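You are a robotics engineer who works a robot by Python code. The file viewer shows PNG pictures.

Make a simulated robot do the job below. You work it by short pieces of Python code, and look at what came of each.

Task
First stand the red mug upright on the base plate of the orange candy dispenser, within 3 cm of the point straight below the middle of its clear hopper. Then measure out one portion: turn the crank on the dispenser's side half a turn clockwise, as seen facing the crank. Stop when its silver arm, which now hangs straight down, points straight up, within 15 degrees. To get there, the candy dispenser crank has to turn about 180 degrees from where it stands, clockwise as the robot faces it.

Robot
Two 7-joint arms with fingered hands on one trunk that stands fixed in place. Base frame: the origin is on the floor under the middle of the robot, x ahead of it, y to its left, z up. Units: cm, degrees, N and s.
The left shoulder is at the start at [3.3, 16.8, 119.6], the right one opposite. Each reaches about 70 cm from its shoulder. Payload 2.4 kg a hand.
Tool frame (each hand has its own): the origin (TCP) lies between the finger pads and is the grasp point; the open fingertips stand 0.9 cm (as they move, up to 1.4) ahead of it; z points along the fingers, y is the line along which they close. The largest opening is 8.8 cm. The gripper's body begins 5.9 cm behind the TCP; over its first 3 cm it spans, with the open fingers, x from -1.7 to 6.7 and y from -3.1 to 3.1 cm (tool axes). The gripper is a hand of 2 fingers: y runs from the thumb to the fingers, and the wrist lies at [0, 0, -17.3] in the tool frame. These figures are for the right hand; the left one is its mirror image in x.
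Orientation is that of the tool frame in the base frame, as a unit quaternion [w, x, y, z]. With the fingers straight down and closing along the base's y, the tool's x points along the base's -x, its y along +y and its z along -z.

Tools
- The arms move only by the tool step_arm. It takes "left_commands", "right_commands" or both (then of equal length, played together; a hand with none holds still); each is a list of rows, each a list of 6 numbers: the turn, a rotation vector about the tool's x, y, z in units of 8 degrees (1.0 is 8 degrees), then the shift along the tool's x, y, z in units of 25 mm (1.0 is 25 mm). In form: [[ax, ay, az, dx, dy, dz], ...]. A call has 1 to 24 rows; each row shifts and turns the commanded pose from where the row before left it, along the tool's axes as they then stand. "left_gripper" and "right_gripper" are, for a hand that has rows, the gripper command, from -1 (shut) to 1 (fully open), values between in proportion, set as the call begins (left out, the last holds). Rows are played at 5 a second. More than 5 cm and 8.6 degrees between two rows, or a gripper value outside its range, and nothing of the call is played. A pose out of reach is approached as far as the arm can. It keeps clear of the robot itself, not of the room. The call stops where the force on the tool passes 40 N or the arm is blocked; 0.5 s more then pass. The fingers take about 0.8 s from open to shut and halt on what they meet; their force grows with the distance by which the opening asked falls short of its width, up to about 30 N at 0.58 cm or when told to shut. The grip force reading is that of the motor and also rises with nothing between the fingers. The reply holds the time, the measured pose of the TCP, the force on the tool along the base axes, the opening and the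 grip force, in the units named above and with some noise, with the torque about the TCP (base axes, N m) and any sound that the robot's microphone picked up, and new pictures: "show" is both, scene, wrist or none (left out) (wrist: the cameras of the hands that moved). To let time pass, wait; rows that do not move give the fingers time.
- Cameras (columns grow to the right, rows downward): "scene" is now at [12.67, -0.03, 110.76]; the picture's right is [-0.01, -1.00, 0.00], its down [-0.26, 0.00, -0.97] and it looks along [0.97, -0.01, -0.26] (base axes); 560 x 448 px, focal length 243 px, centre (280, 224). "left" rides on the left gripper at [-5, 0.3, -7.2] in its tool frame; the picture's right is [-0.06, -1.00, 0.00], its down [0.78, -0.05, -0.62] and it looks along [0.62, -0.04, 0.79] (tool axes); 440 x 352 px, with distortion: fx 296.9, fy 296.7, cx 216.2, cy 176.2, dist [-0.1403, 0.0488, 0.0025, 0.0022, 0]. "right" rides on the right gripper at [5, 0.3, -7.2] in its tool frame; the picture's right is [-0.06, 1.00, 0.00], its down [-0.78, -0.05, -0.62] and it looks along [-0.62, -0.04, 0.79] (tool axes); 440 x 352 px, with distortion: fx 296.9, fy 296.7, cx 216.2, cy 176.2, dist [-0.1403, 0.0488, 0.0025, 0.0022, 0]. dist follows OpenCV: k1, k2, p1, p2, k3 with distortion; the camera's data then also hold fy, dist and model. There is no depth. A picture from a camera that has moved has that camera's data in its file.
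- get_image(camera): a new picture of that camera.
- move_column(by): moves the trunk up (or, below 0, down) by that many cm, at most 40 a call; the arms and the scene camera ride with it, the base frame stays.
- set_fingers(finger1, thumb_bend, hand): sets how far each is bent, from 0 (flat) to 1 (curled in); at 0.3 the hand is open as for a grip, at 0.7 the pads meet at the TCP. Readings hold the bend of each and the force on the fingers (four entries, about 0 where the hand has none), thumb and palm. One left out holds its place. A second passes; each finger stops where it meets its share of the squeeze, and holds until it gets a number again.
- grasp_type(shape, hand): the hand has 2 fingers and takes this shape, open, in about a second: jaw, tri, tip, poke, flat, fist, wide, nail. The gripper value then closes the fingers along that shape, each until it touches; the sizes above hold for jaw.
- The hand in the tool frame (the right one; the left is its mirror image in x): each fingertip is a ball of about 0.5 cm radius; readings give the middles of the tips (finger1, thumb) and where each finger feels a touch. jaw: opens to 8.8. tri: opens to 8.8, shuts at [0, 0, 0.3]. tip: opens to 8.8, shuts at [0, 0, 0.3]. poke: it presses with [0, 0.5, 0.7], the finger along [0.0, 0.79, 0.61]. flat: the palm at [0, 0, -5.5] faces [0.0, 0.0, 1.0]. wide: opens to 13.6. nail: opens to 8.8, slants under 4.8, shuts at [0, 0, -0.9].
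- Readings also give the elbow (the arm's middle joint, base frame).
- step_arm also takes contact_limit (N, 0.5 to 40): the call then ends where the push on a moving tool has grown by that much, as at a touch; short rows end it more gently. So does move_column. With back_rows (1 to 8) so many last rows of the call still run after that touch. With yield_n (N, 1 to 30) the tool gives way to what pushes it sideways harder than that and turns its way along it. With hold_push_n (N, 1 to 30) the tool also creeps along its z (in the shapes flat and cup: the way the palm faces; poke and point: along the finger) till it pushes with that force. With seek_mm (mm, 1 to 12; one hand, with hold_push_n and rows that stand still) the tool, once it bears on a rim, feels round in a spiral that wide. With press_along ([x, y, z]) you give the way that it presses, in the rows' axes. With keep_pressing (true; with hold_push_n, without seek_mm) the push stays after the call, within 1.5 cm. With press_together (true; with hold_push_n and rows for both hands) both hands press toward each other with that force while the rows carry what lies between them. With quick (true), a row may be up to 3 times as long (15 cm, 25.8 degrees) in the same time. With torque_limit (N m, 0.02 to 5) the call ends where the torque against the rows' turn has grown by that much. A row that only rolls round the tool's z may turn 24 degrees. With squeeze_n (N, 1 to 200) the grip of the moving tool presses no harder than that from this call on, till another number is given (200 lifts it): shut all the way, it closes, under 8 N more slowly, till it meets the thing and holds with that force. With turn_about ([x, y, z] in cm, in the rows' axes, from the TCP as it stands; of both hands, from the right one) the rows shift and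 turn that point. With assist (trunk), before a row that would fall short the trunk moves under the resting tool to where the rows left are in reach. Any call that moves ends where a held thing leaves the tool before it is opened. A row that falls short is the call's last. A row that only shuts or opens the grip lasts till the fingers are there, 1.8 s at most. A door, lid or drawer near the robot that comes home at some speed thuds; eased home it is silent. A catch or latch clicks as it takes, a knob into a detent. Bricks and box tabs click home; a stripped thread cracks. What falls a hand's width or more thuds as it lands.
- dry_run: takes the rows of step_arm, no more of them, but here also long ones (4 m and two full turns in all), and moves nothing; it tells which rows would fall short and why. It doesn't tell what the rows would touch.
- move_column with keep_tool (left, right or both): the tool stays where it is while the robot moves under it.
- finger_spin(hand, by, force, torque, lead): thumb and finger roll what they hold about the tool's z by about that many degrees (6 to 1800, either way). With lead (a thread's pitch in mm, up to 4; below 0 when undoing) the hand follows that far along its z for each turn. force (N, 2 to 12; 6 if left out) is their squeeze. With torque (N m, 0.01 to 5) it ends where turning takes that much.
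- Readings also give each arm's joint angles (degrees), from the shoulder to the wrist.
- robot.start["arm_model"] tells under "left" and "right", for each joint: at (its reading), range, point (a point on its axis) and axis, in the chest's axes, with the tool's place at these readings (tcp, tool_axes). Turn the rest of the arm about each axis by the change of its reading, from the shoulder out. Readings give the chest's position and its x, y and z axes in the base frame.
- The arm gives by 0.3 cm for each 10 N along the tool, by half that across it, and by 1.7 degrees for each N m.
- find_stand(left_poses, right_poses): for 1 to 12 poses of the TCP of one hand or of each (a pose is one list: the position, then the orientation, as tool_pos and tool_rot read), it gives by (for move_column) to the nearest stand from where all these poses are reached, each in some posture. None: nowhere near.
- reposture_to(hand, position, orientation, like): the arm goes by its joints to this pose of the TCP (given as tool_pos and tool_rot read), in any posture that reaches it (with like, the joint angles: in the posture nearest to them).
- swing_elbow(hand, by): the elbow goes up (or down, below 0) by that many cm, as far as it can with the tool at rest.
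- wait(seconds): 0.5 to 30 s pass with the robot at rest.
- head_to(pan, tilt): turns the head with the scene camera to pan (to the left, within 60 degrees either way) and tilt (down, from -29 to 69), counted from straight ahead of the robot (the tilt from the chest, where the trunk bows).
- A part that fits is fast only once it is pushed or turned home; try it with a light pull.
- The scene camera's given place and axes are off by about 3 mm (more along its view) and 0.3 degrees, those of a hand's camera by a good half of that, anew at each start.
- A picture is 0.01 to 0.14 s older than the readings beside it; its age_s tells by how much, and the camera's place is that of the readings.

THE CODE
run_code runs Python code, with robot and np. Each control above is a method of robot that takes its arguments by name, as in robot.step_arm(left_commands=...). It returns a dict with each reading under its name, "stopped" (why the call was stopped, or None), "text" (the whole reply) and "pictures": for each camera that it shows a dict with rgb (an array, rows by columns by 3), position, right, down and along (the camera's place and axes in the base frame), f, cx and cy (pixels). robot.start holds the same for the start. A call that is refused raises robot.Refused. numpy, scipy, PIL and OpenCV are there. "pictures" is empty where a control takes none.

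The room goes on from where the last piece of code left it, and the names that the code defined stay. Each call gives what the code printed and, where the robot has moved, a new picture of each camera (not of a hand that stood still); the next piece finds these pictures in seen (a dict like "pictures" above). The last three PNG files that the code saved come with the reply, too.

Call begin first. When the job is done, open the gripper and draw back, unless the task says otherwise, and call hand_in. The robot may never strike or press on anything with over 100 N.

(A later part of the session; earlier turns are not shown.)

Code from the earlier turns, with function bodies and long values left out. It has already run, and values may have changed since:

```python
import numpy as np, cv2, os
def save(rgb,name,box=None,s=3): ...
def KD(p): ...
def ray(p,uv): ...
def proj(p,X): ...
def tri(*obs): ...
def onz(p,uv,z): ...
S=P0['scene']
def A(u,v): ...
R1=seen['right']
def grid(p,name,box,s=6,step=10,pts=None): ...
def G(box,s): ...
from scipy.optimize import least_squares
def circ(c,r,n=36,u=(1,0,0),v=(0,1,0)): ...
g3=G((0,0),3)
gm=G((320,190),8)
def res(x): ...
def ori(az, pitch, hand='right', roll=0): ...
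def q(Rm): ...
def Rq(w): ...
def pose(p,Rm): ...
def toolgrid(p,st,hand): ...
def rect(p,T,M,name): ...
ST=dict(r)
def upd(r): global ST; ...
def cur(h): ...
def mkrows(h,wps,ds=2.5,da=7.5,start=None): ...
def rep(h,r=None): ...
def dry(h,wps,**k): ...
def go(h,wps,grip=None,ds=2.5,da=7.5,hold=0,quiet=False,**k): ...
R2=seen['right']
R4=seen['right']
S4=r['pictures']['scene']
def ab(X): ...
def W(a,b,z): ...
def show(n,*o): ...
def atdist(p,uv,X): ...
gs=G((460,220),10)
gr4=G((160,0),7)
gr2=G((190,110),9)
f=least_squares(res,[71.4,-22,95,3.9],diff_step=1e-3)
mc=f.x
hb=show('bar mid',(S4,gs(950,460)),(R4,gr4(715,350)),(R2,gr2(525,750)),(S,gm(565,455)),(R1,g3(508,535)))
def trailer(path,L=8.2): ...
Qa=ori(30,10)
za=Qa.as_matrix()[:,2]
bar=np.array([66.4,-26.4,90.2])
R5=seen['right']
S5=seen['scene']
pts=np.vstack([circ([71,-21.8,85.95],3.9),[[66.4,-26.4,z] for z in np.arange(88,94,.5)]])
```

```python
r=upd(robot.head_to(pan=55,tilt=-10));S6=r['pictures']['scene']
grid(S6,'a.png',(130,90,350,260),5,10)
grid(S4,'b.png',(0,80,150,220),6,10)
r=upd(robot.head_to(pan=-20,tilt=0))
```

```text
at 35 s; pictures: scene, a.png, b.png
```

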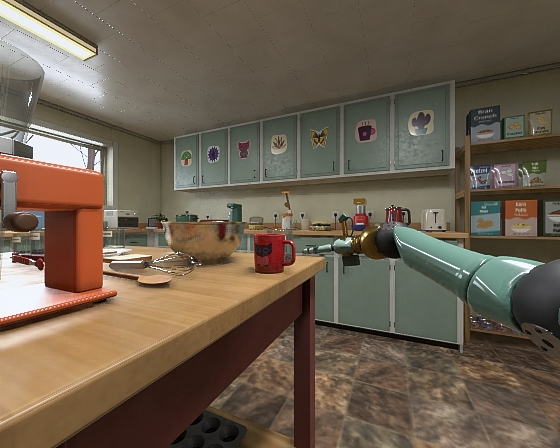

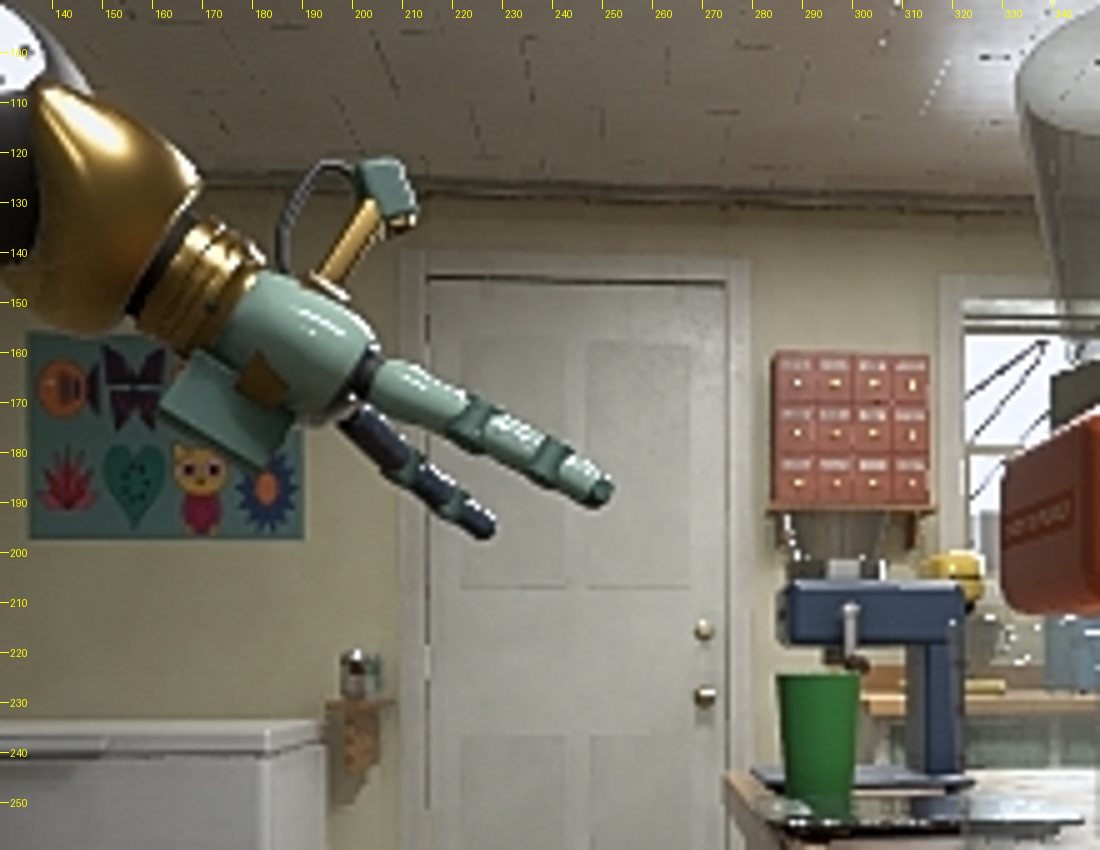

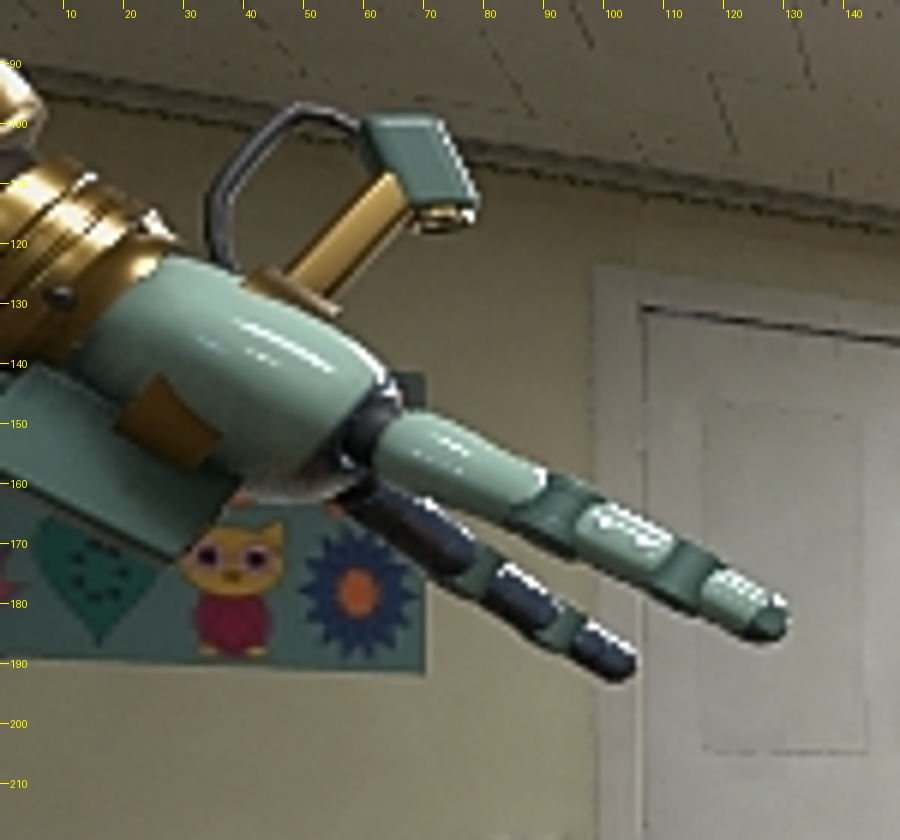

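```python
Qa=ori(30,12);za=Qa.as_matrix()[:,2]
bar=np.array([66.45,-26.3,90.6])
go('right',[(bar-3*za,Qa)],grip=-0.35,ds=1.5)
print(ST['right_fingertips'])
go('right',[(bar+0.9*za,Qa)],ds=0.8,contact_limit=4)
print(ST['right_fingertips'])
```

```text
right pos [ 64.2  -27.89  91.29] az 30.2 pitch 11.4 x [0.17 0.1  0.98] F [-0.1, -0.4, 1.0] T [0.01, 0.01, 0.01] w 2.16 gf 0.1
   J [58.8, 33.7, -16.6, 52.6, 95.0, -44.8, 29.4] elbow [24.77, -31.18, 92.16] chest [3.59, 0.12, 104.6] stopped None
["right joints allow a turn about the tool's z of: [140.0, -200.0]"]
[[0.05, 1.16, 0.13], [-0.02, -1.57, 0.22]]
right pos [ 67.16 -25.84  90.57] az 30.1 pitch 12.3 x [0.18 0.11 0.98] F [-0.3, 0.1, -0.4] T [0.01, -0.02, -0.02] w 2.87 gf 0.0
   J [67.9, 26.1, -17.1, 35.8, 94.9, -45.0, 20.1] elbow [28.31, -27.98, 94.49] chest [3.61, 0.15, 104.6] stopped None
["right joints allow a turn about the tool's z of: [150.0, -190.0]"]
[[0.03, 1.94, 0.28], [-0.03, -2.07, 0.27]]
at 38 s; pictures: scene, right
```

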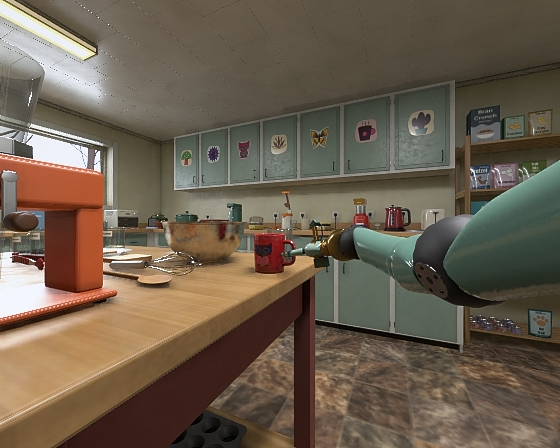

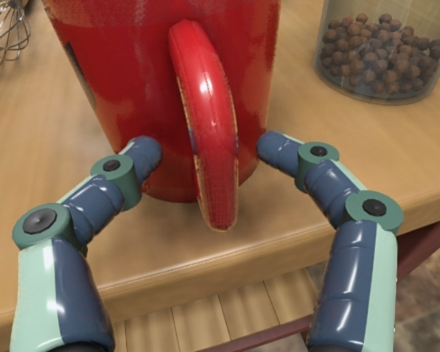

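```python
R6=seen['right']
r=go('right',[],grip=-1,hold=5,squeeze_n=8)
print(r['text'])
```

```text
right pos [ 67.15 -25.87  90.56] az 30.1 pitch 12.3 x [0.18 0.11 0.98] F [-0.1, -0.6, 0.2] T [-0.04, -0.02, 0.01] w 0.01 gf 8.1
   J [67.9, 26.2, -17.1, 35.8, 94.9, -45.0, 20.1] elbow [28.31, -27.98, 94.49] chest [3.61, 0.14, 104.6] stopped None
["right joints allow a turn about the tool's z of: [150.0, -190.0]"]
time: 39.6
left_tool_pos: [35.76, 35.86, 103.17]
left_tool_rot: [0.494, 0.148, 0.852, -0.087]
left_contact_force: [-0.7, 0.1, -0.3]
left_mean force: [0.01, 0.01, 0.1]
left_wrist_torque: [0.01, -0.02, 0.03]
left_grip_width: 8.8
left_grasp_force: 0.0
left_shape: jaw
left_bend: [0.3, 0.3]
left_finger forces: [0.0, 0.1, 0.0, 0.0, 0.1, 0.0]
left_fingertips: [[-0.09, 4.88, 0.32], [-0.09, -5.02, 0.17]]
left_joint angles: [70.7, 118.6, -56.8, 122.4, 125.3, -32.7, 67.0]
left_elbow: [-4.04, 41.69, 110.87]
right_tool_pos: [67.15, -25.87, 90.56]
right_tool_rot: [-0.163, 0.752, 0.202, 0.606]
right_contact_force: [-0.1, -0.6, 0.2]
right_mean force: [-0.02, 0.07, 0.08]
right_wrist_torque: [-0.04, -0.02, 0.01]
right_grip_width: 0.01
right_grasp_force: 8.1
right_shape: jaw
right_bend: [0.71, 0.7]
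right_finger forces: [0.1, 0.0, 0.0, 0.0, 0.1, 0.0]
right_fingertips: [[0.05, 0.36, 0.4], [0.03, -0.31, 0.31]]
right_joint angles: [67.9, 26.2, -17.1, 35.8, 94.9, -45.0, 20.1]
right_elbow: [28.31, -27.98, 94.49]
right joints allow a turn about the tool's z of: [150.0, -190.0]
trunk travel left (down, up): [-27.5, 57.5]
chest position: [3.61, 0.14, 104.6]
chest axes: [[0.9912, -0.0001, -0.1326], [0.0, 1.0, -0.0006], [0.1326, 0.0006, 0.9912]]
head pan, tilt: [-20.0, 0.1]
at 40 s; pictures: scene, right
```

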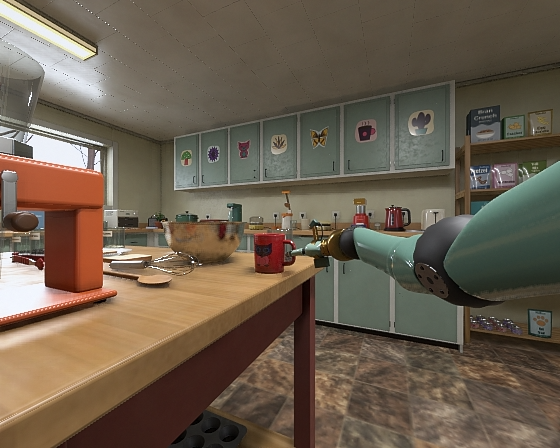

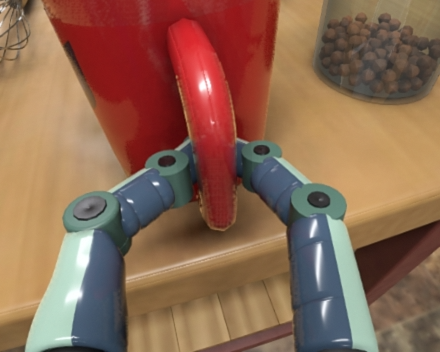

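```python
def barwp(a,b,az,z=90.6,pit=12):
    Q=ori(az,pit);return (W(a,b,z)+0.8*Q.as_matrix()[:,2]*[1,1,0],Q)
r=go('right',[barwp(30.8,62,12),barwp(32.6,59.5,0)],ds=0.5,da=3,contact_limit=8,hold=3)
print(r['right_mean force'] if 'right_mean force' in r else '',r['right_finger forces'])
```

```text
right pos [ 65.72 -18.69  90.7 ] az -0.5 pitch 12.0 x [0.21 0.   0.98] F [-0.2, -0.5, 0.7] T [0.01, 0.0, 0.01] w 0.01 gf 7.8
   J [49.3, 12.2, -12.6, 75.6, 2.9, -37.8, 105.0] elbow [24.86, -21.98, 86.53] chest [3.67, 0.16, 104.59] stopped None
["right joints allow a turn about the tool's z of: [130.0, -360.0]"]
[0.44, -0.65, 0.23] [0.5, 0.1, 0.0, 0.0, 0.0, 0.1]
at 44 s; pictures: scene, right
```

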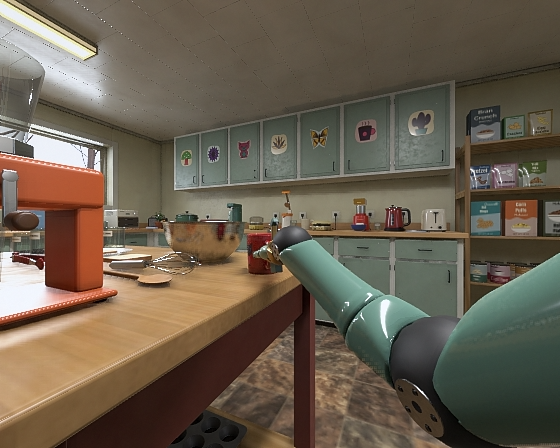

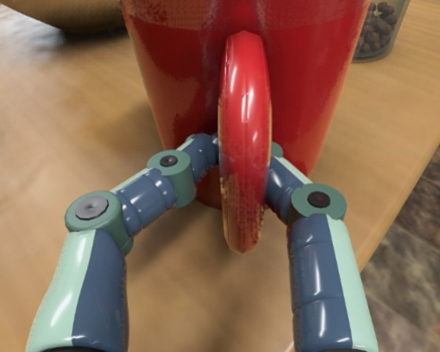

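```python
wp=[barwp(34.3,56,-8),barwp(36.3,50,-12),barwp(37.5,44,-12)]
dry('right',wp+[barwp(37.3,38,-8),barwp(35,32,0),barwp(32.5,28,5)])
r=go('right',wp,ds=0.7,da=3,contact_limit=8,hold=2)
print(r.get('right_mean force'),r['right_finger forces'])
```

```text
dry right 16 every row is in reach
right fingertips at the last pose, as now bent (base frame): [[44.0, 2.7, 90.5], [43.8, 3.2, 90.5]]
right pos [58.26 -4.9  90.58] az -11.6 pitch 11.8 x [ 0.2  -0.04  0.98] F [-0.6, -0.7, -1.2] T [-0.01, 0.02, 0.02] w 0.01 gf 7.5
   J [37.8, -11.5, -19.7, 90.6, -41.8, -55.6, 125.5] elbow [20.77, -10.33, 83.03] chest [3.41, 0.17, 104.66] stopped None
["right joints allow a turn about the tool's z of: [30.0, -360.0]"]
[0.21, -0.02, 0.02] [0.0, 0.0, 0.1, 0.0, 0.0, 0.1]
at 51 s; pictures: scene, right
```

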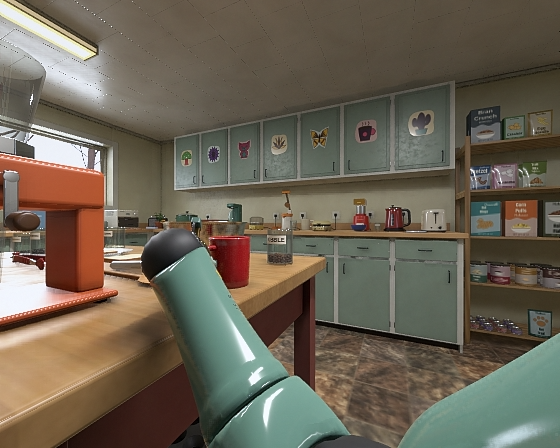

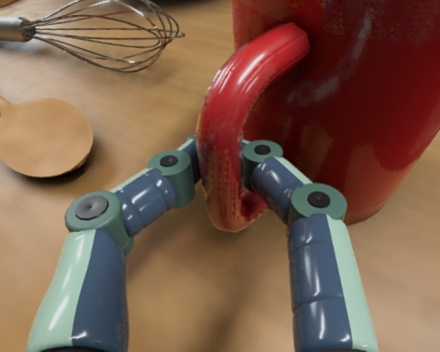

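```python
r=upd(robot.swing_elbow(hand='right',by=8));rep('right')
wp=[barwp(38,38,-8),barwp(37,33,0)]
dry('right',wp+[barwp(34,28,5)])
r=go('right',wp,ds=0.7,da=3,contact_limit=8,hold=2)
print(r.get('right_mean force'),r['right_finger forces'])
r=upd(robot.head_to(pan=0,tilt=5))
```

```text
right pos [58.35 -4.99 90.55] az -11.8 pitch 11.8 x [ 0.2  -0.04  0.98] F [1.0, -0.1, 0.3] T [0.01, 0.01, 0.03] w 0.01 gf 9.0
   J [65.4, 18.2, -67.6, 90.6, -16.2, -77.8, 167.0] elbow [28.34, -22.73, 91.39] chest [3.43, 0.12, 104.71] stopped None
dry right 9 every row is in reach
right fingertips at the last pose, as now bent (base frame): [[45.1, 4.0, 90.6], [44.9, 4.5, 90.6]]
right pos [50.2   2.84 90.6 ] az -0.3 pitch 12.7 x [0.22 0.   0.98] F [0.3, -2.0, 0.2] T [-0.01, 0.03, 0.04] w 0.01 gf 7.8
   J [50.8, 10.2, -60.6, 106.9, -25.0, -81.6, 151.8] elbow [25.05, -19.41, 85.59] chest [3.43, 0.14, 104.65] stopped None
["right joints allow a turn about the tool's z of: [50.0, -360.0]"]
[0.76, -0.16, -0.04] [0.1, 0.1, 0.0, 0.0, 0.1, 0.0]
at 59 s; pictures: scene, right
```

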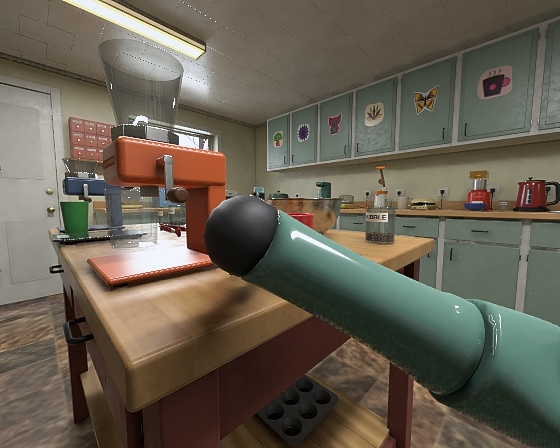

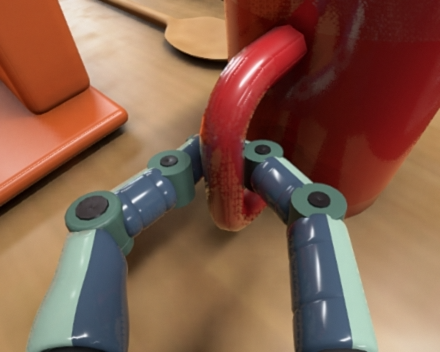

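```python
r=go('right',[barwp(34.6,29.3,3),barwp(33.6,29.2,3)],ds=0.6,da=3,contact_limit=8,hold=2)
r=go('right',[],grip=-0.2,hold=4)
p,Q=cur('right');z=Q.as_matrix()[:,2]
r=go('right',[(p-3.5*z*[1,1,0],Q)],ds=0.8,contact_limit=5)
```

```text
right pos [45.28  3.14 90.75] az 3.1 pitch 12.0 x [0.21 0.   0.98] F [0.1, -0.4, -0.2] T [0.02, 0.01, 0.02] w 0.01 gf 4.0
   J [46.5, 12.8, -63.8, 118.6, -27.9, -86.4, 150.7] elbow [23.09, -20.48, 84.15] chest [3.41, 0.14, 104.65] stopped None
["right joints allow a turn about the tool's z of: [50.0, -360.0]"]
right pos [45.28  3.15 90.77] az 3.1 pitch 12.0 x [0.21 0.   0.98] F [0.4, 0.3, -0.1] T [0.02, -0.01, 0.02] w 3.48 gf 0.1
   J [46.5, 12.7, -63.8, 118.6, -27.9, -86.4, 150.7] elbow [23.05, -20.43, 84.36] chest [3.4, 0.14, 104.65] stopped None
["right joints allow a turn about the tool's z of: [50.0, -360.0]"]
right pos [41.85  2.75 90.67] az 3.1 pitch 11.8 x [0.21 0.01 0.98] F [0.7, -0.4, 0.5] T [0.02, 0.05, 0.0] w 3.48 gf 0.0
   J [42.9, 13.1, -65.9, 125.6, -32.0, -91.2, 148.9] elbow [21.55, -20.42, 83.41] chest [3.38, 0.14, 104.65] stopped None
["right joints allow a turn about the tool's z of: [50.0, -330.0]"]
at 65 s; pictures: scene, right
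```

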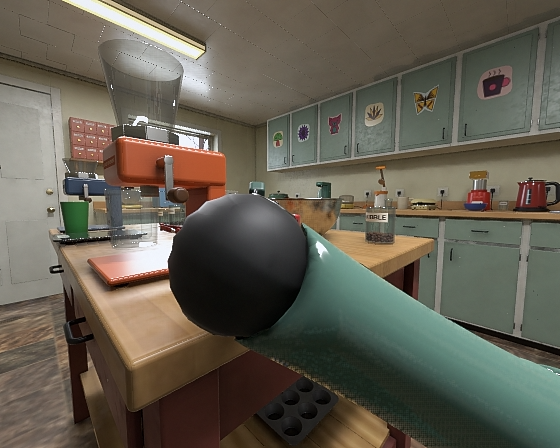

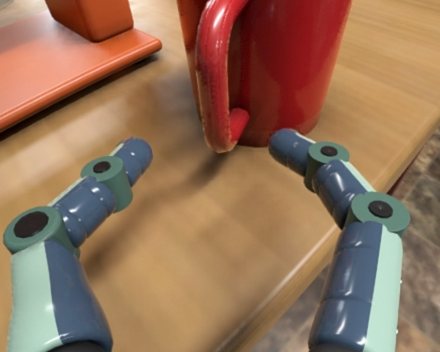

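```python
R7=seen['right']
wp=[([40.5,0,92],ori(8,12)),([39.5,-8,96],ori(20,12)),([41,-20,103],ori(45,5))]
dry('right',wp)
r=go('right',wp,ds=1.5,da=5)
r=upd(robot.move_column(by=8));rep('right');rep('left')
r=upd(robot.head_to(pan=10,tilt=15))
```

```text
dry right 12 right hand would fall short: row 5, 6, 7, 8, 9, 10, 11, 12 (row 5: joint 4 at its end (1 is at the shoulder); short by 2.4 cm and 3.0 degrees; another posture of the arm reaches the last pose; with assist the robot looks for a place from which the rows are in reach)
right fingertips at the last pose, as now bent (base frame): [[43.0, -21.2, 103.0], [39.6, -18.0, 103.0]]
right pos [40.16 -3.94 93.9 ] az 14.0 pitch 12.0 x [0.2  0.06 0.98] F [0.1, -0.1, 0.4] T [0.0, -0.02, 0.0] w 3.48 gf 0.1
   J [43.0, 34.3, -56.3, 144.0, -12.2, -82.2, 146.0] elbow [20.08, -30.31, 85.99] chest [3.5, -0.01, 104.63] stopped None
['right hand out of reach, approached as far as the arm can: row 7 (row 7: joint 4 at its end (1 is at the shoulder); short by 1.5 cm and 2.0 degrees)', "right joints allow a turn about the tool's z of: [80.0, -360.0]"]
right pos [ 40.2   -3.71 101.99] az 13.9 pitch 12.1 x [0.2  0.06 0.98] F [0.1, -0.5, -0.1] T [0.01, 0.03, 0.01] w 3.48 gf 0.0
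   J [10.8, -2.1, -24.0, 141.5, -10.3, -70.3, 95.8] elbow [9.25, -14.58, 86.04] chest [2.35, 0.28, 112.6] stopped None
left pos [ 35.71  36.06 111.1 ] az -19.9 pitch 29.9 x [-0.47  0.17 -0.87] F [-0.3, -0.5, 0.0] T [-0.02, 0.0, -0.03] w 8.8 gf 0.0
   J [65.7, 116.0, -54.8, 120.7, 123.1, -32.4, 68.9] elbow [-3.91, 42.12, 118.55] chest [2.35, 0.28, 112.6] stopped None
at 70 s; pictures: scene, right, left
```

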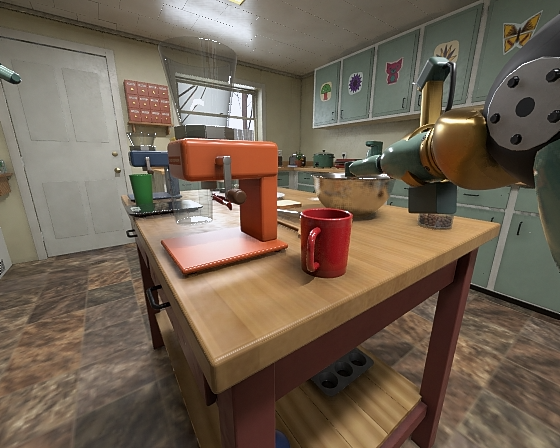

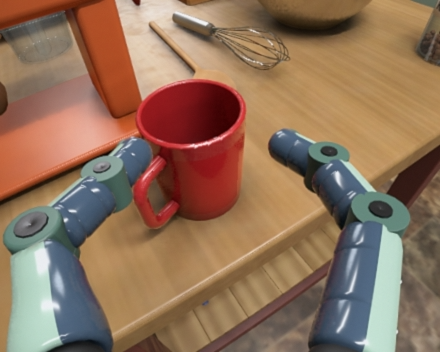

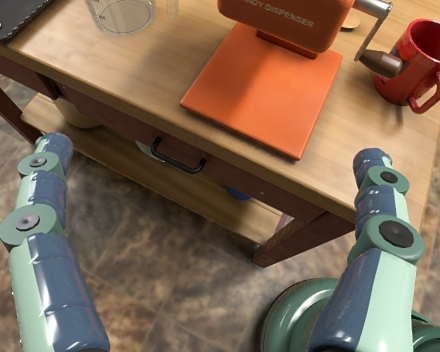

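```python
R8=seen['right'];S8=seen['scene'];L8=seen['left']
def ok(h,wps,**k):
    r=dry(h,wps,**k);return 'every row is in reach' in r['text']
wp=[([46,-10,104],ori(15,10)),([52,-17,104],ori(55,0))]
if ok('right',wp): r=go('right',wp,ds=2,da=6)
grid(R8,'a.png',(110,60,270,240),6,10)
grid(S8,'b.png',(280,190,380,290),9,10)
```

```text
dry right 10 every row is in reach
right fingertips at the last pose, as now bent (base frame): [[54.2, -18.1, 104.0], [50.3, -15.6, 104.0]]
right pos [ 52.18 -17.34 104.06] az 55.1 pitch -0.1 x [ 0. -0.  1.] F [-0.1, 0.3, -0.5] T [-0.01, -0.02, 0.0] w 3.49 gf 0.0
   J [37.3, 27.8, 0.6, 87.0, 99.0, -62.1, 34.5] elbow [19.09, -29.44, 93.55] chest [2.41, 0.12, 112.64] stopped None
["right joints allow a turn about the tool's z of: [140.0, -200.0]"]
at 72 s; pictures: scene, right, a.png, b.png
```

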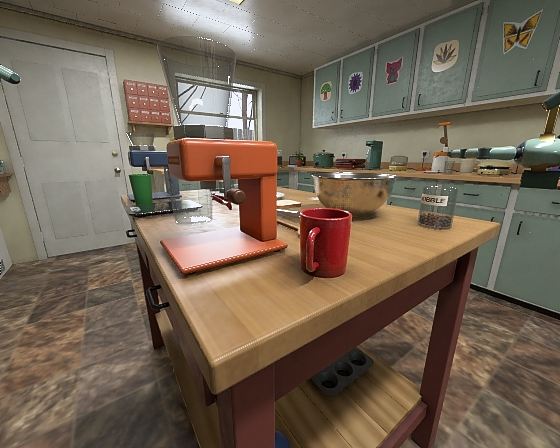

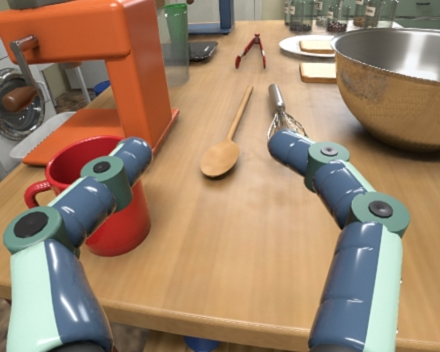

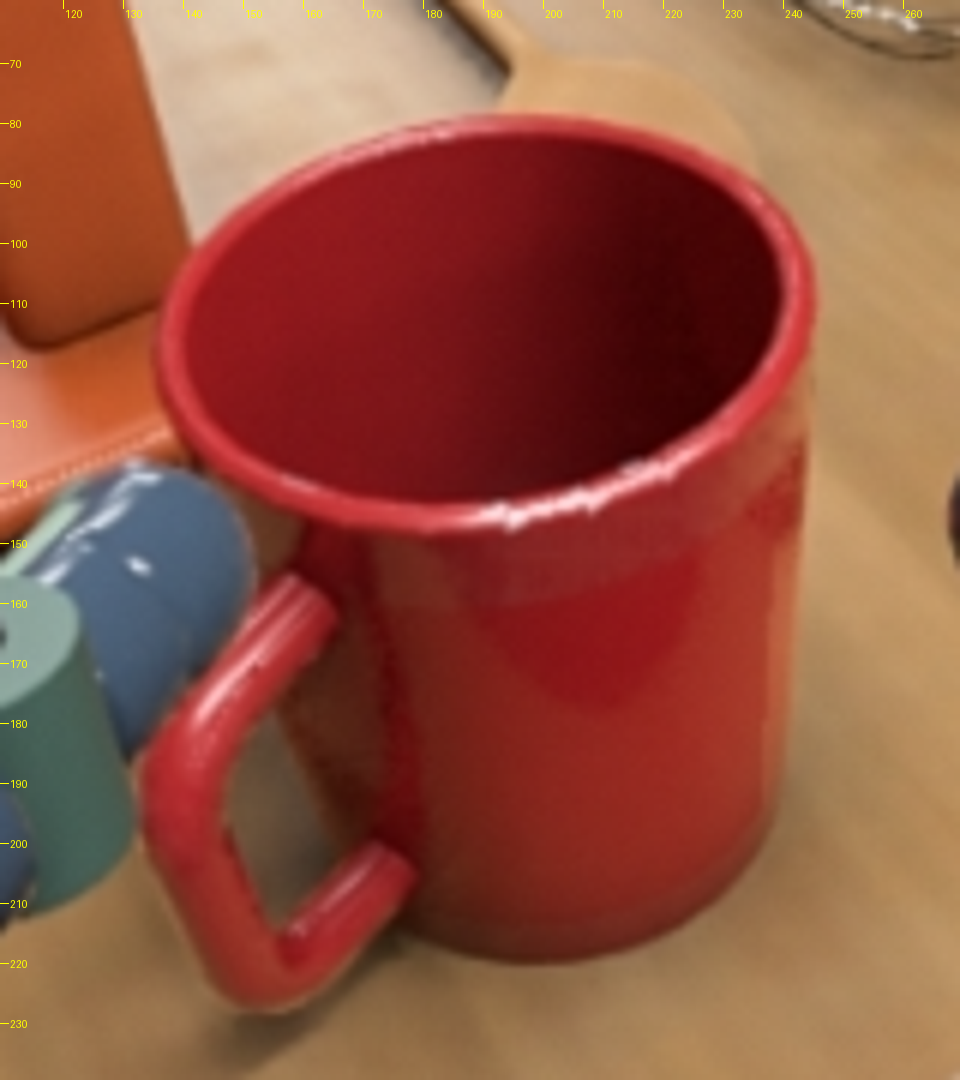

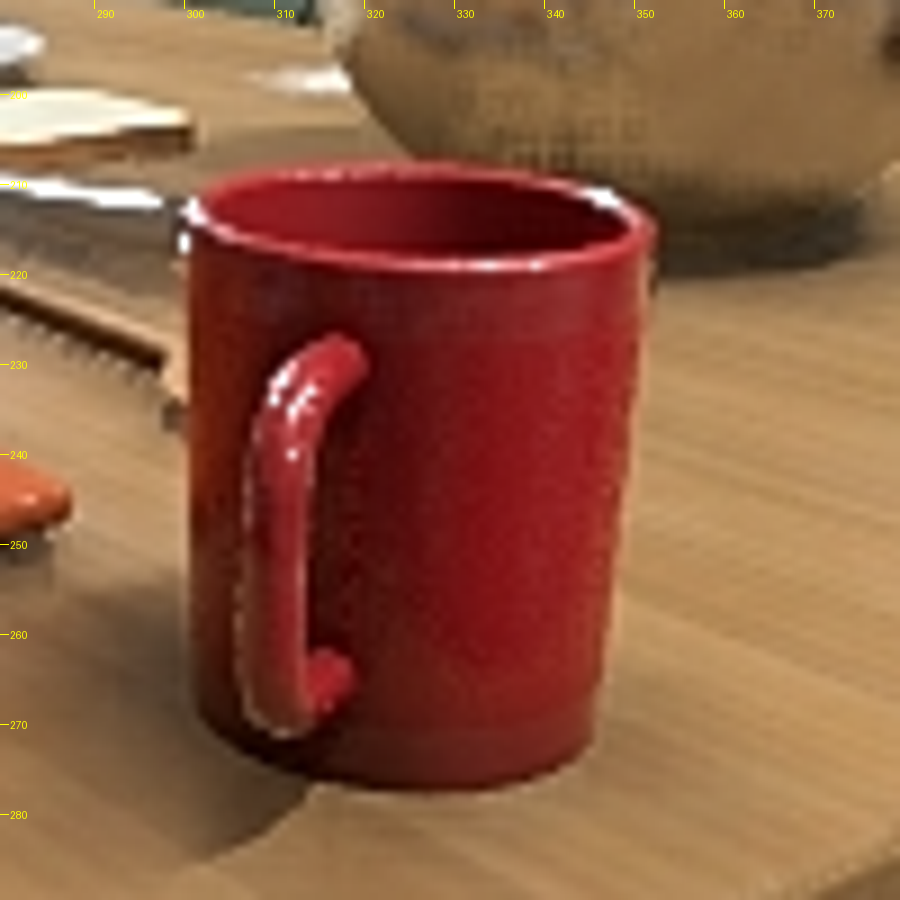

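```python
R9=seen['right']
ga=G((110,60),6);gb=G((280,190),9)
obs=[(R8,[ga(156,360),ga(818,290),ga(520,113),ga(440,533),ga(270,185),ga(740,165),ga(230,487),ga(730,440)]),(S8,[gb(183,212),gb(657,232),gb(410,160),gb(460,273)])]
f=least_squares(res,[50.5,0.5,95,3.9],diff_step=1e-3);print(f.x,f.fun);mc=f.x
hb=show('bar',(R8,ga(205,880)),(S8,gb(278,570)),(R9,(31,205)))
print(np.degrees(np.arctan2(*(hb-mc[:3])[[1,0]])),np.linalg.norm((hb-mc[:3])[:2]),ab(mc[:3]))
def mugwp(c,az,z,off=1.2,pit=0,hand='left'):
    Q=ori(az,pit,hand);d=np.array([np.cos(np.radians(az)),np.sin(np.radians(az)),0])
    return (np.array([c[0],c[1],z])-off*d,Q)
c=mc[:2]
pre=[([35,26,104],ori(-25,15,'left')),([36,14,99],ori(-22,5,'left')),mugwp(c,-20,93,10.5),mugwp(c,-20,92,1.2)]
dry('left',pre)
carry=[mugwp(W(37,26,0),-25,93),mugwp(W(39,17.5,0),-30,94.3),mugwp(W(48,17,0),-30,94.3),mugwp(W(53.9,22.6,0),-30,94.3)]
dry('left',pre+carry)
```

```text
[50.55  1.01 95.19  4.03] [0.97 0.1  0.17 0.13 0.28 0.47 0.89 0.31 0.89 0.48 1.5  0.39]
bar [44.01  3.08 91.42] ab [33.3  28.95 91.42] [0.18, 0.32, 0.33]
162.47985819604597 6.85590968539082 [36.46 35.03 95.19]
dry left 20 left hand would fall short: row 7, 8, 9, 10, 11 (row 7: joint 4 at its end (1 is at the shoulder); short by 1.1 cm and 1.0 degrees; another posture of the arm reaches the last pose; with assist the robot looks for a place from which the rows are in reach)
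left fingertips at the last pose, as now bent (base frame): [[51.4, 6.0, 92.0], [47.9, -3.3, 91.9]]
dry left 22 left hand would fall short: row 4, 5, 6 (row 4: joint 4 at its end (1 is at the shoulder); short by 1.2 cm and 1.0 degrees; another posture of the arm reaches the last pose; with assist the robot looks for a place from which the rows are in reach)
left fingertips at the last pose, as now bent (base frame): [[55.8, 26.9, 94.4], [50.8, 18.3, 94.3]]
at 72 s; pictures: scene
```

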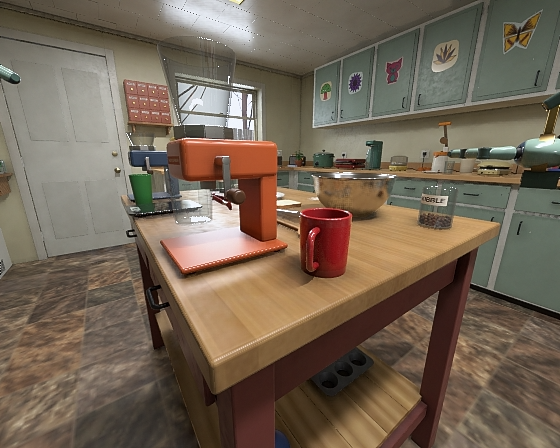

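```python
pre=[([37,34,98],ori(-20,10,'left')),([38,22,94],ori(-18,3,'left')),([38,12,93.5],ori(-18,0,'left')),mugwp(c,-18,93.5,12)]
carry=[mugwp(c,-18,92,1.2),mugwp(W(37,26,0),-20,93),mugwp(W(39,17.5,0),-25,94.3),mugwp(W(48,17,0),-30,94.3),mugwp(W(53.9,22.6,0),-30,94.3)]
dry('left',pre+carry)
if ok('left',pre): r=go('left',pre,ds=1.8,da=5)
```

```text
dry left 21 every row is in reach
left fingertips at the last pose, as now bent (base frame): [[55.8, 26.9, 94.3], [50.8, 18.3, 94.3]]
dry left 20 every row is in reach
left fingertips at the last pose, as now bent (base frame): [[40.9, 9.4, 93.5], [37.8, 0.0, 93.4]]
left pos [39.2   4.56 93.41] az -18.2 pitch 0.2 x [-0.  0. -1.] F [0.0, 0.0, -0.3] T [0.01, -0.01, -0.03] w 8.8 gf 0.2
   J [71.1, 42.9, -115.0, 129.3, 135.4, 79.6, 17.7] elbow [23.07, 33.47, 103.1] chest [2.5, 0.01, 112.79] stopped None
["left joints allow a turn about the tool's z of: [210.0, -240.0]"]
at 81 s; pictures: scene, right, left
```

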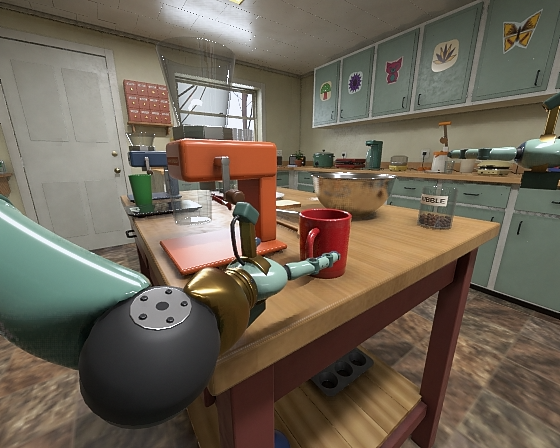

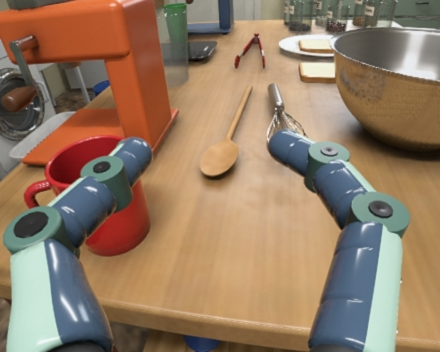

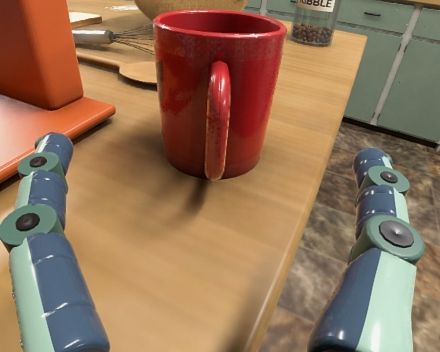

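```python
L10=seen['left']
wp=[([50,-19,99],ori(72,0))]
if ok('right',wp): r=go('right',wp,ds=2,da=6,grip=1,hold=2)
R10=robot.get_image(camera='right')['pictures']['right']
def mugpts(c,haz,zb=85.95,rb=3.75):
    d=np.array([np.cos(np.radians(haz)),np.sin(np.radians(haz)),0])
    return np.vstack([circ([c[0],c[1],zb+9.2],4.0),circ([c[0],c[1],zb],rb),[np.array([c[0],c[1],zb+z])+6.6*d for z in np.arange(2.5,8,.5)]])
grid(L10,'a.png',(130,0,310,200),5,10,mugpts(c,162.5))
grid(R10,'b.png',(20,20,280,220),4,10,mugpts(c,162.5))
```

```text
dry right 3 every row is in reach
right fingertips at the last pose, as now bent (base frame): [[52.2, -19.2, 98.8], [47.8, -17.8, 98.8]]
right pos [ 50.08 -19.01  98.9 ] az 71.7 pitch -0.3 x [ 0.   -0.01  1.  ] F [0.1, 0.0, 0.1] T [0.01, 0.0, 0.01] w 8.75 gf 0.1
   J [40.5, 28.5, -0.2, 67.3, 112.1, -82.8, 15.2] elbow [20.27, -29.6, 94.59] chest [2.51, 0.01, 112.79] stopped None
["right joints allow a turn about the tool's z of: [180.0, -190.0]"]
at 82 s; pictures: scene, right, left, a.png, b.png
```

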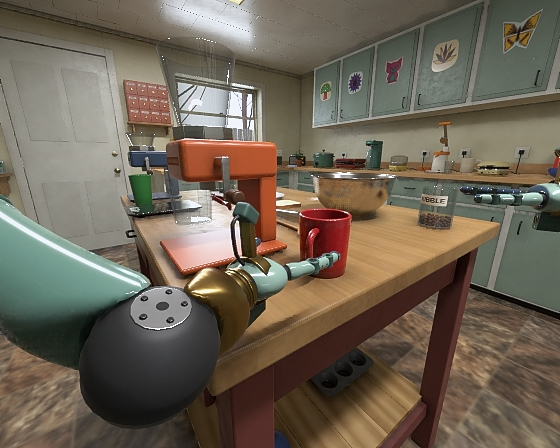

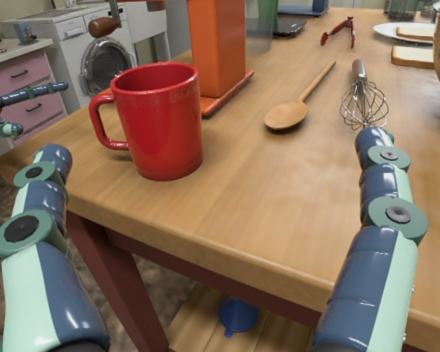

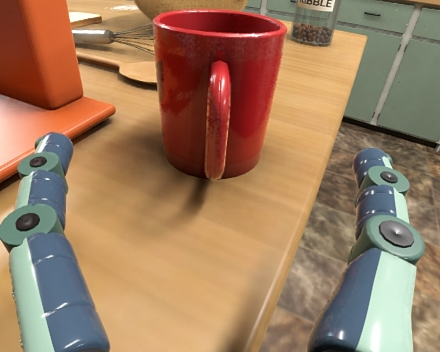

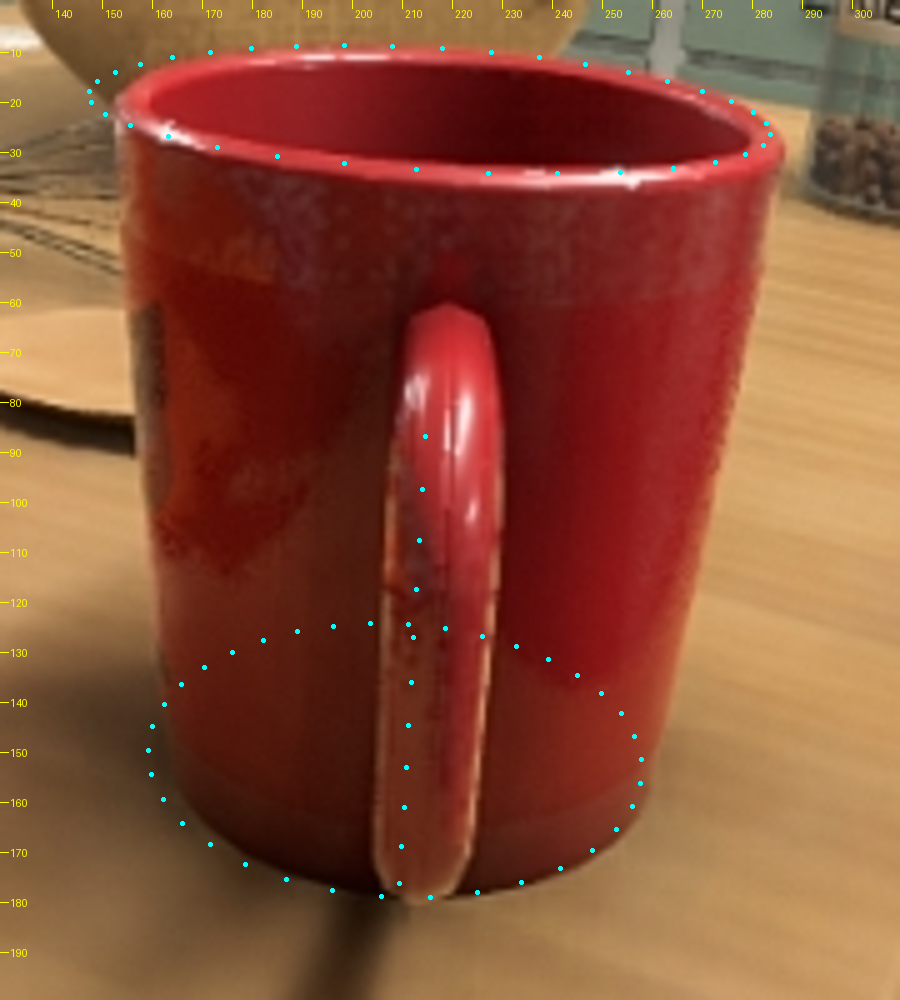

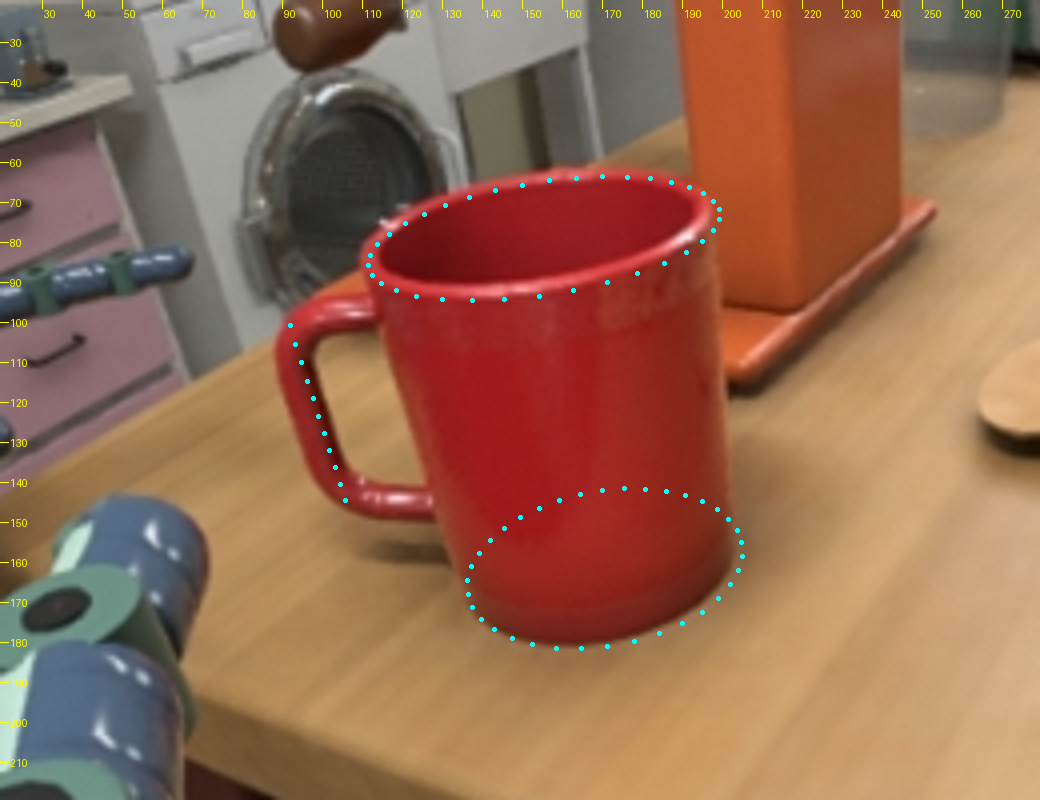

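```python
c=np.array([50.42,0.85])
r=go('left',[mugwp(c,-17.5,92.4,6)],ds=1.2,grip=1,contact_limit=4)
r=go('left',[mugwp(c,-17.5,92.4,1.8)],ds=0.7,contact_limit=3,hold=2)
R11=robot.get_image(camera='right')['pictures']['right']
grid(R11,'b.png',(20,20,280,220),4,10,mugpts(c,162.5))
```

```text
left pos [44.81  2.89 92.49] az -17.5 pitch -0.0 x [-0. -0. -1.] F [0.2, -0.7, 0.2] T [0.01, -0.02, 0.01] w 8.8 gf 0.0
   J [72.9, 36.7, -111.3, 116.1, 140.0, 72.9, 22.2] elbow [25.09, 30.8, 102.91] chest [2.47, 0.04, 112.69] stopped None
["left joints allow a turn about the tool's z of: [220.0, -240.0]"]
left pos [48.63  1.46 92.43] az -17.7 pitch -0.0 x [ 0.  0. -1.] F [-0.7, 0.4, -0.6] T [-0.01, 0.01, -0.01] w 8.8 gf 0.0
   J [74.6, 31.8, -109.6, 106.4, 142.9, 67.6, 24.3] elbow [26.62, 28.65, 103.24] chest [2.49, 0.03, 112.68] stopped None
["left joints allow a turn about the tool's z of: [220.0, -240.0]"]
at 88 s; pictures: scene, right, left, b.png
```

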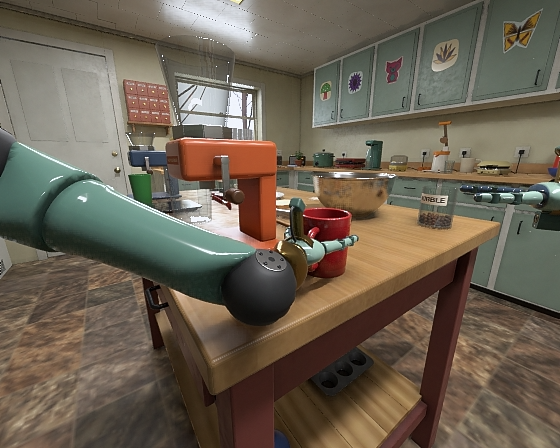

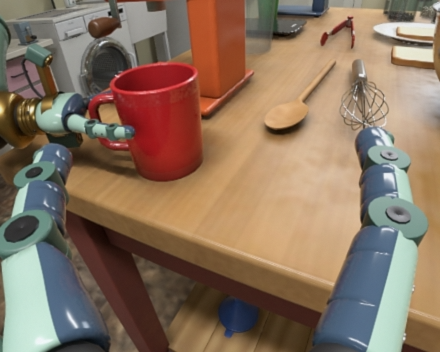

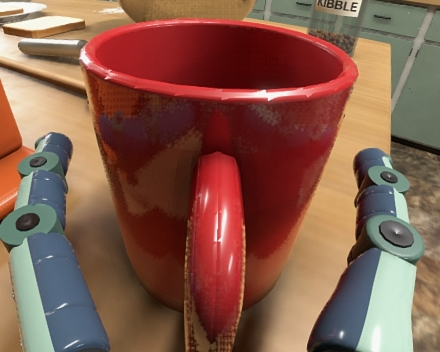

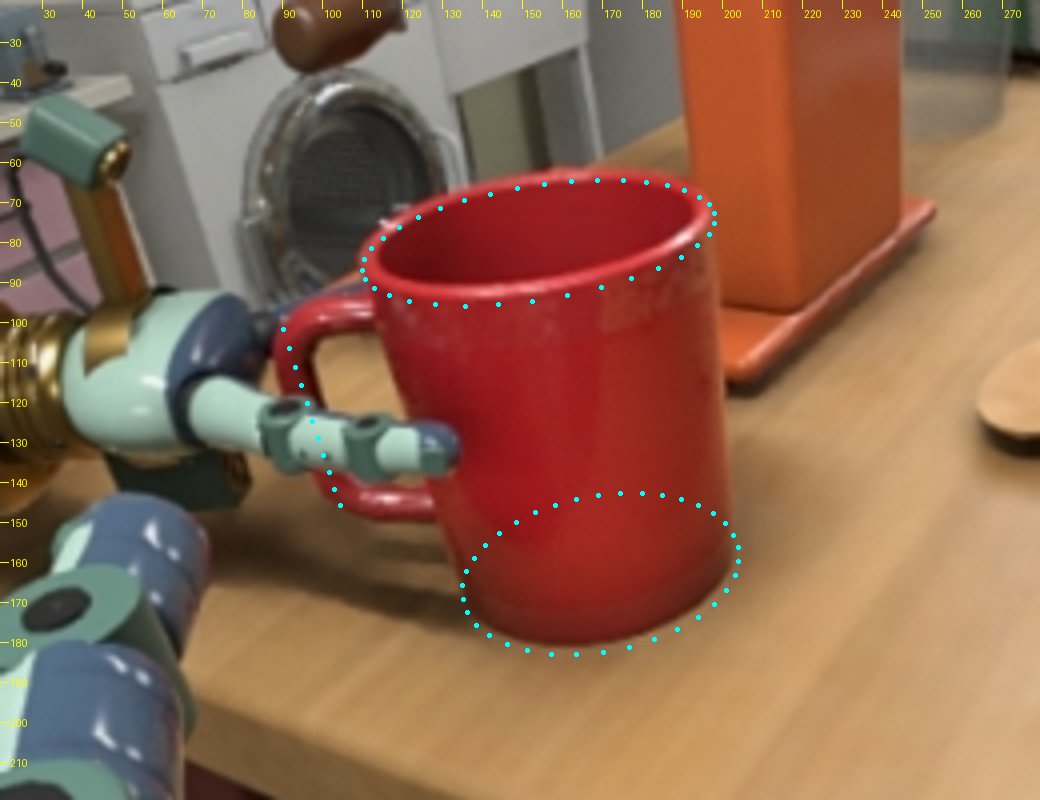

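```python
r=go('left',[mugwp(c,-17.5,92.4,0.9)],ds=0.3,contact_limit=3,hold=3)
print(r['left_finger forces'])
R12=robot.get_image(camera='right')['pictures']['right']
grid(R12,'a.png',(20,20,280,220),4,10,mugpts(c,162.5))
r=go('left',[],grip=-1,hold=6,squeeze_n=16)
print('\n'.join(l for l in r['text'].split('\n') if l.startswith('left')))
R13=robot.get_image(camera='right')['pictures']['right']
grid(R13,'b.png',(20,20,280,220),4,10,mugpts(c,162.5))
```

```text
left pos [49.58  0.9  92.32] az -17.7 pitch -0.1 x [ 0.  0. -1.] F [-0.9, -0.2, 0.5] T [0.0, -0.02, 0.0] w 8.8 gf 0.1
   J [74.6, 30.3, -108.9, 103.6, 143.4, 66.1, 24.8] elbow [26.94, 28.26, 103.05] chest [2.47, 0.03, 112.68] stopped None
["left joints allow a turn about the tool's z of: [220.0, -240.0]"]
[0.0, 0.0, 0.0, 0.0, 0.0, 0.8]
left pos [49.56  0.92 92.32] az -17.6 pitch 0.0 x [ 0.  0. -1.] F [-0.1, 0.0, -0.5] T [0.02, 0.02, 0.04] w 7.02 gf 15.8
   J [74.6, 30.4, -108.9, 103.7, 143.4, 66.1, 24.7] elbow [26.94, 28.26, 103.05] chest [2.49, 0.03, 112.68] stopped None
["left joints allow a turn about the tool's z of: [220.0, -240.0]"]
left_tool_pos: [49.56, 0.92, 92.32]
left_tool_rot: [0.699, 0.109, 0.699, -0.107]
left_contact_force: [-0.1, 0.0, -0.5]
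left_mean force: [-0.81, 0.2, 0.06]
left_wrist_torque: [0.02, 0.02, 0.04]
left_grip_width: 7.02
left_grasp_force: 15.8
left_shape: jaw
left_bend: [0.38, 0.4]
left_finger forces: [14.5, 0.1, 0.0, 0.0, 14.2, 0.6]
left_fingertips: [[0.0, 4.11, 0.37], [0.0, -3.88, 0.44]]
left_touch: [[0.09, 3.9, 0.39], [-0.05, -3.62, 0.17]]
left_joint angles: [74.6, 30.4, -108.9, 103.7, 143.4, 66.1, 24.7]
left_elbow: [26.94, 28.26, 103.05]
left joints allow a turn about the tool's z of: [220.0, -240.0]
at 91 s; pictures: scene, left, a.png, b.png
```

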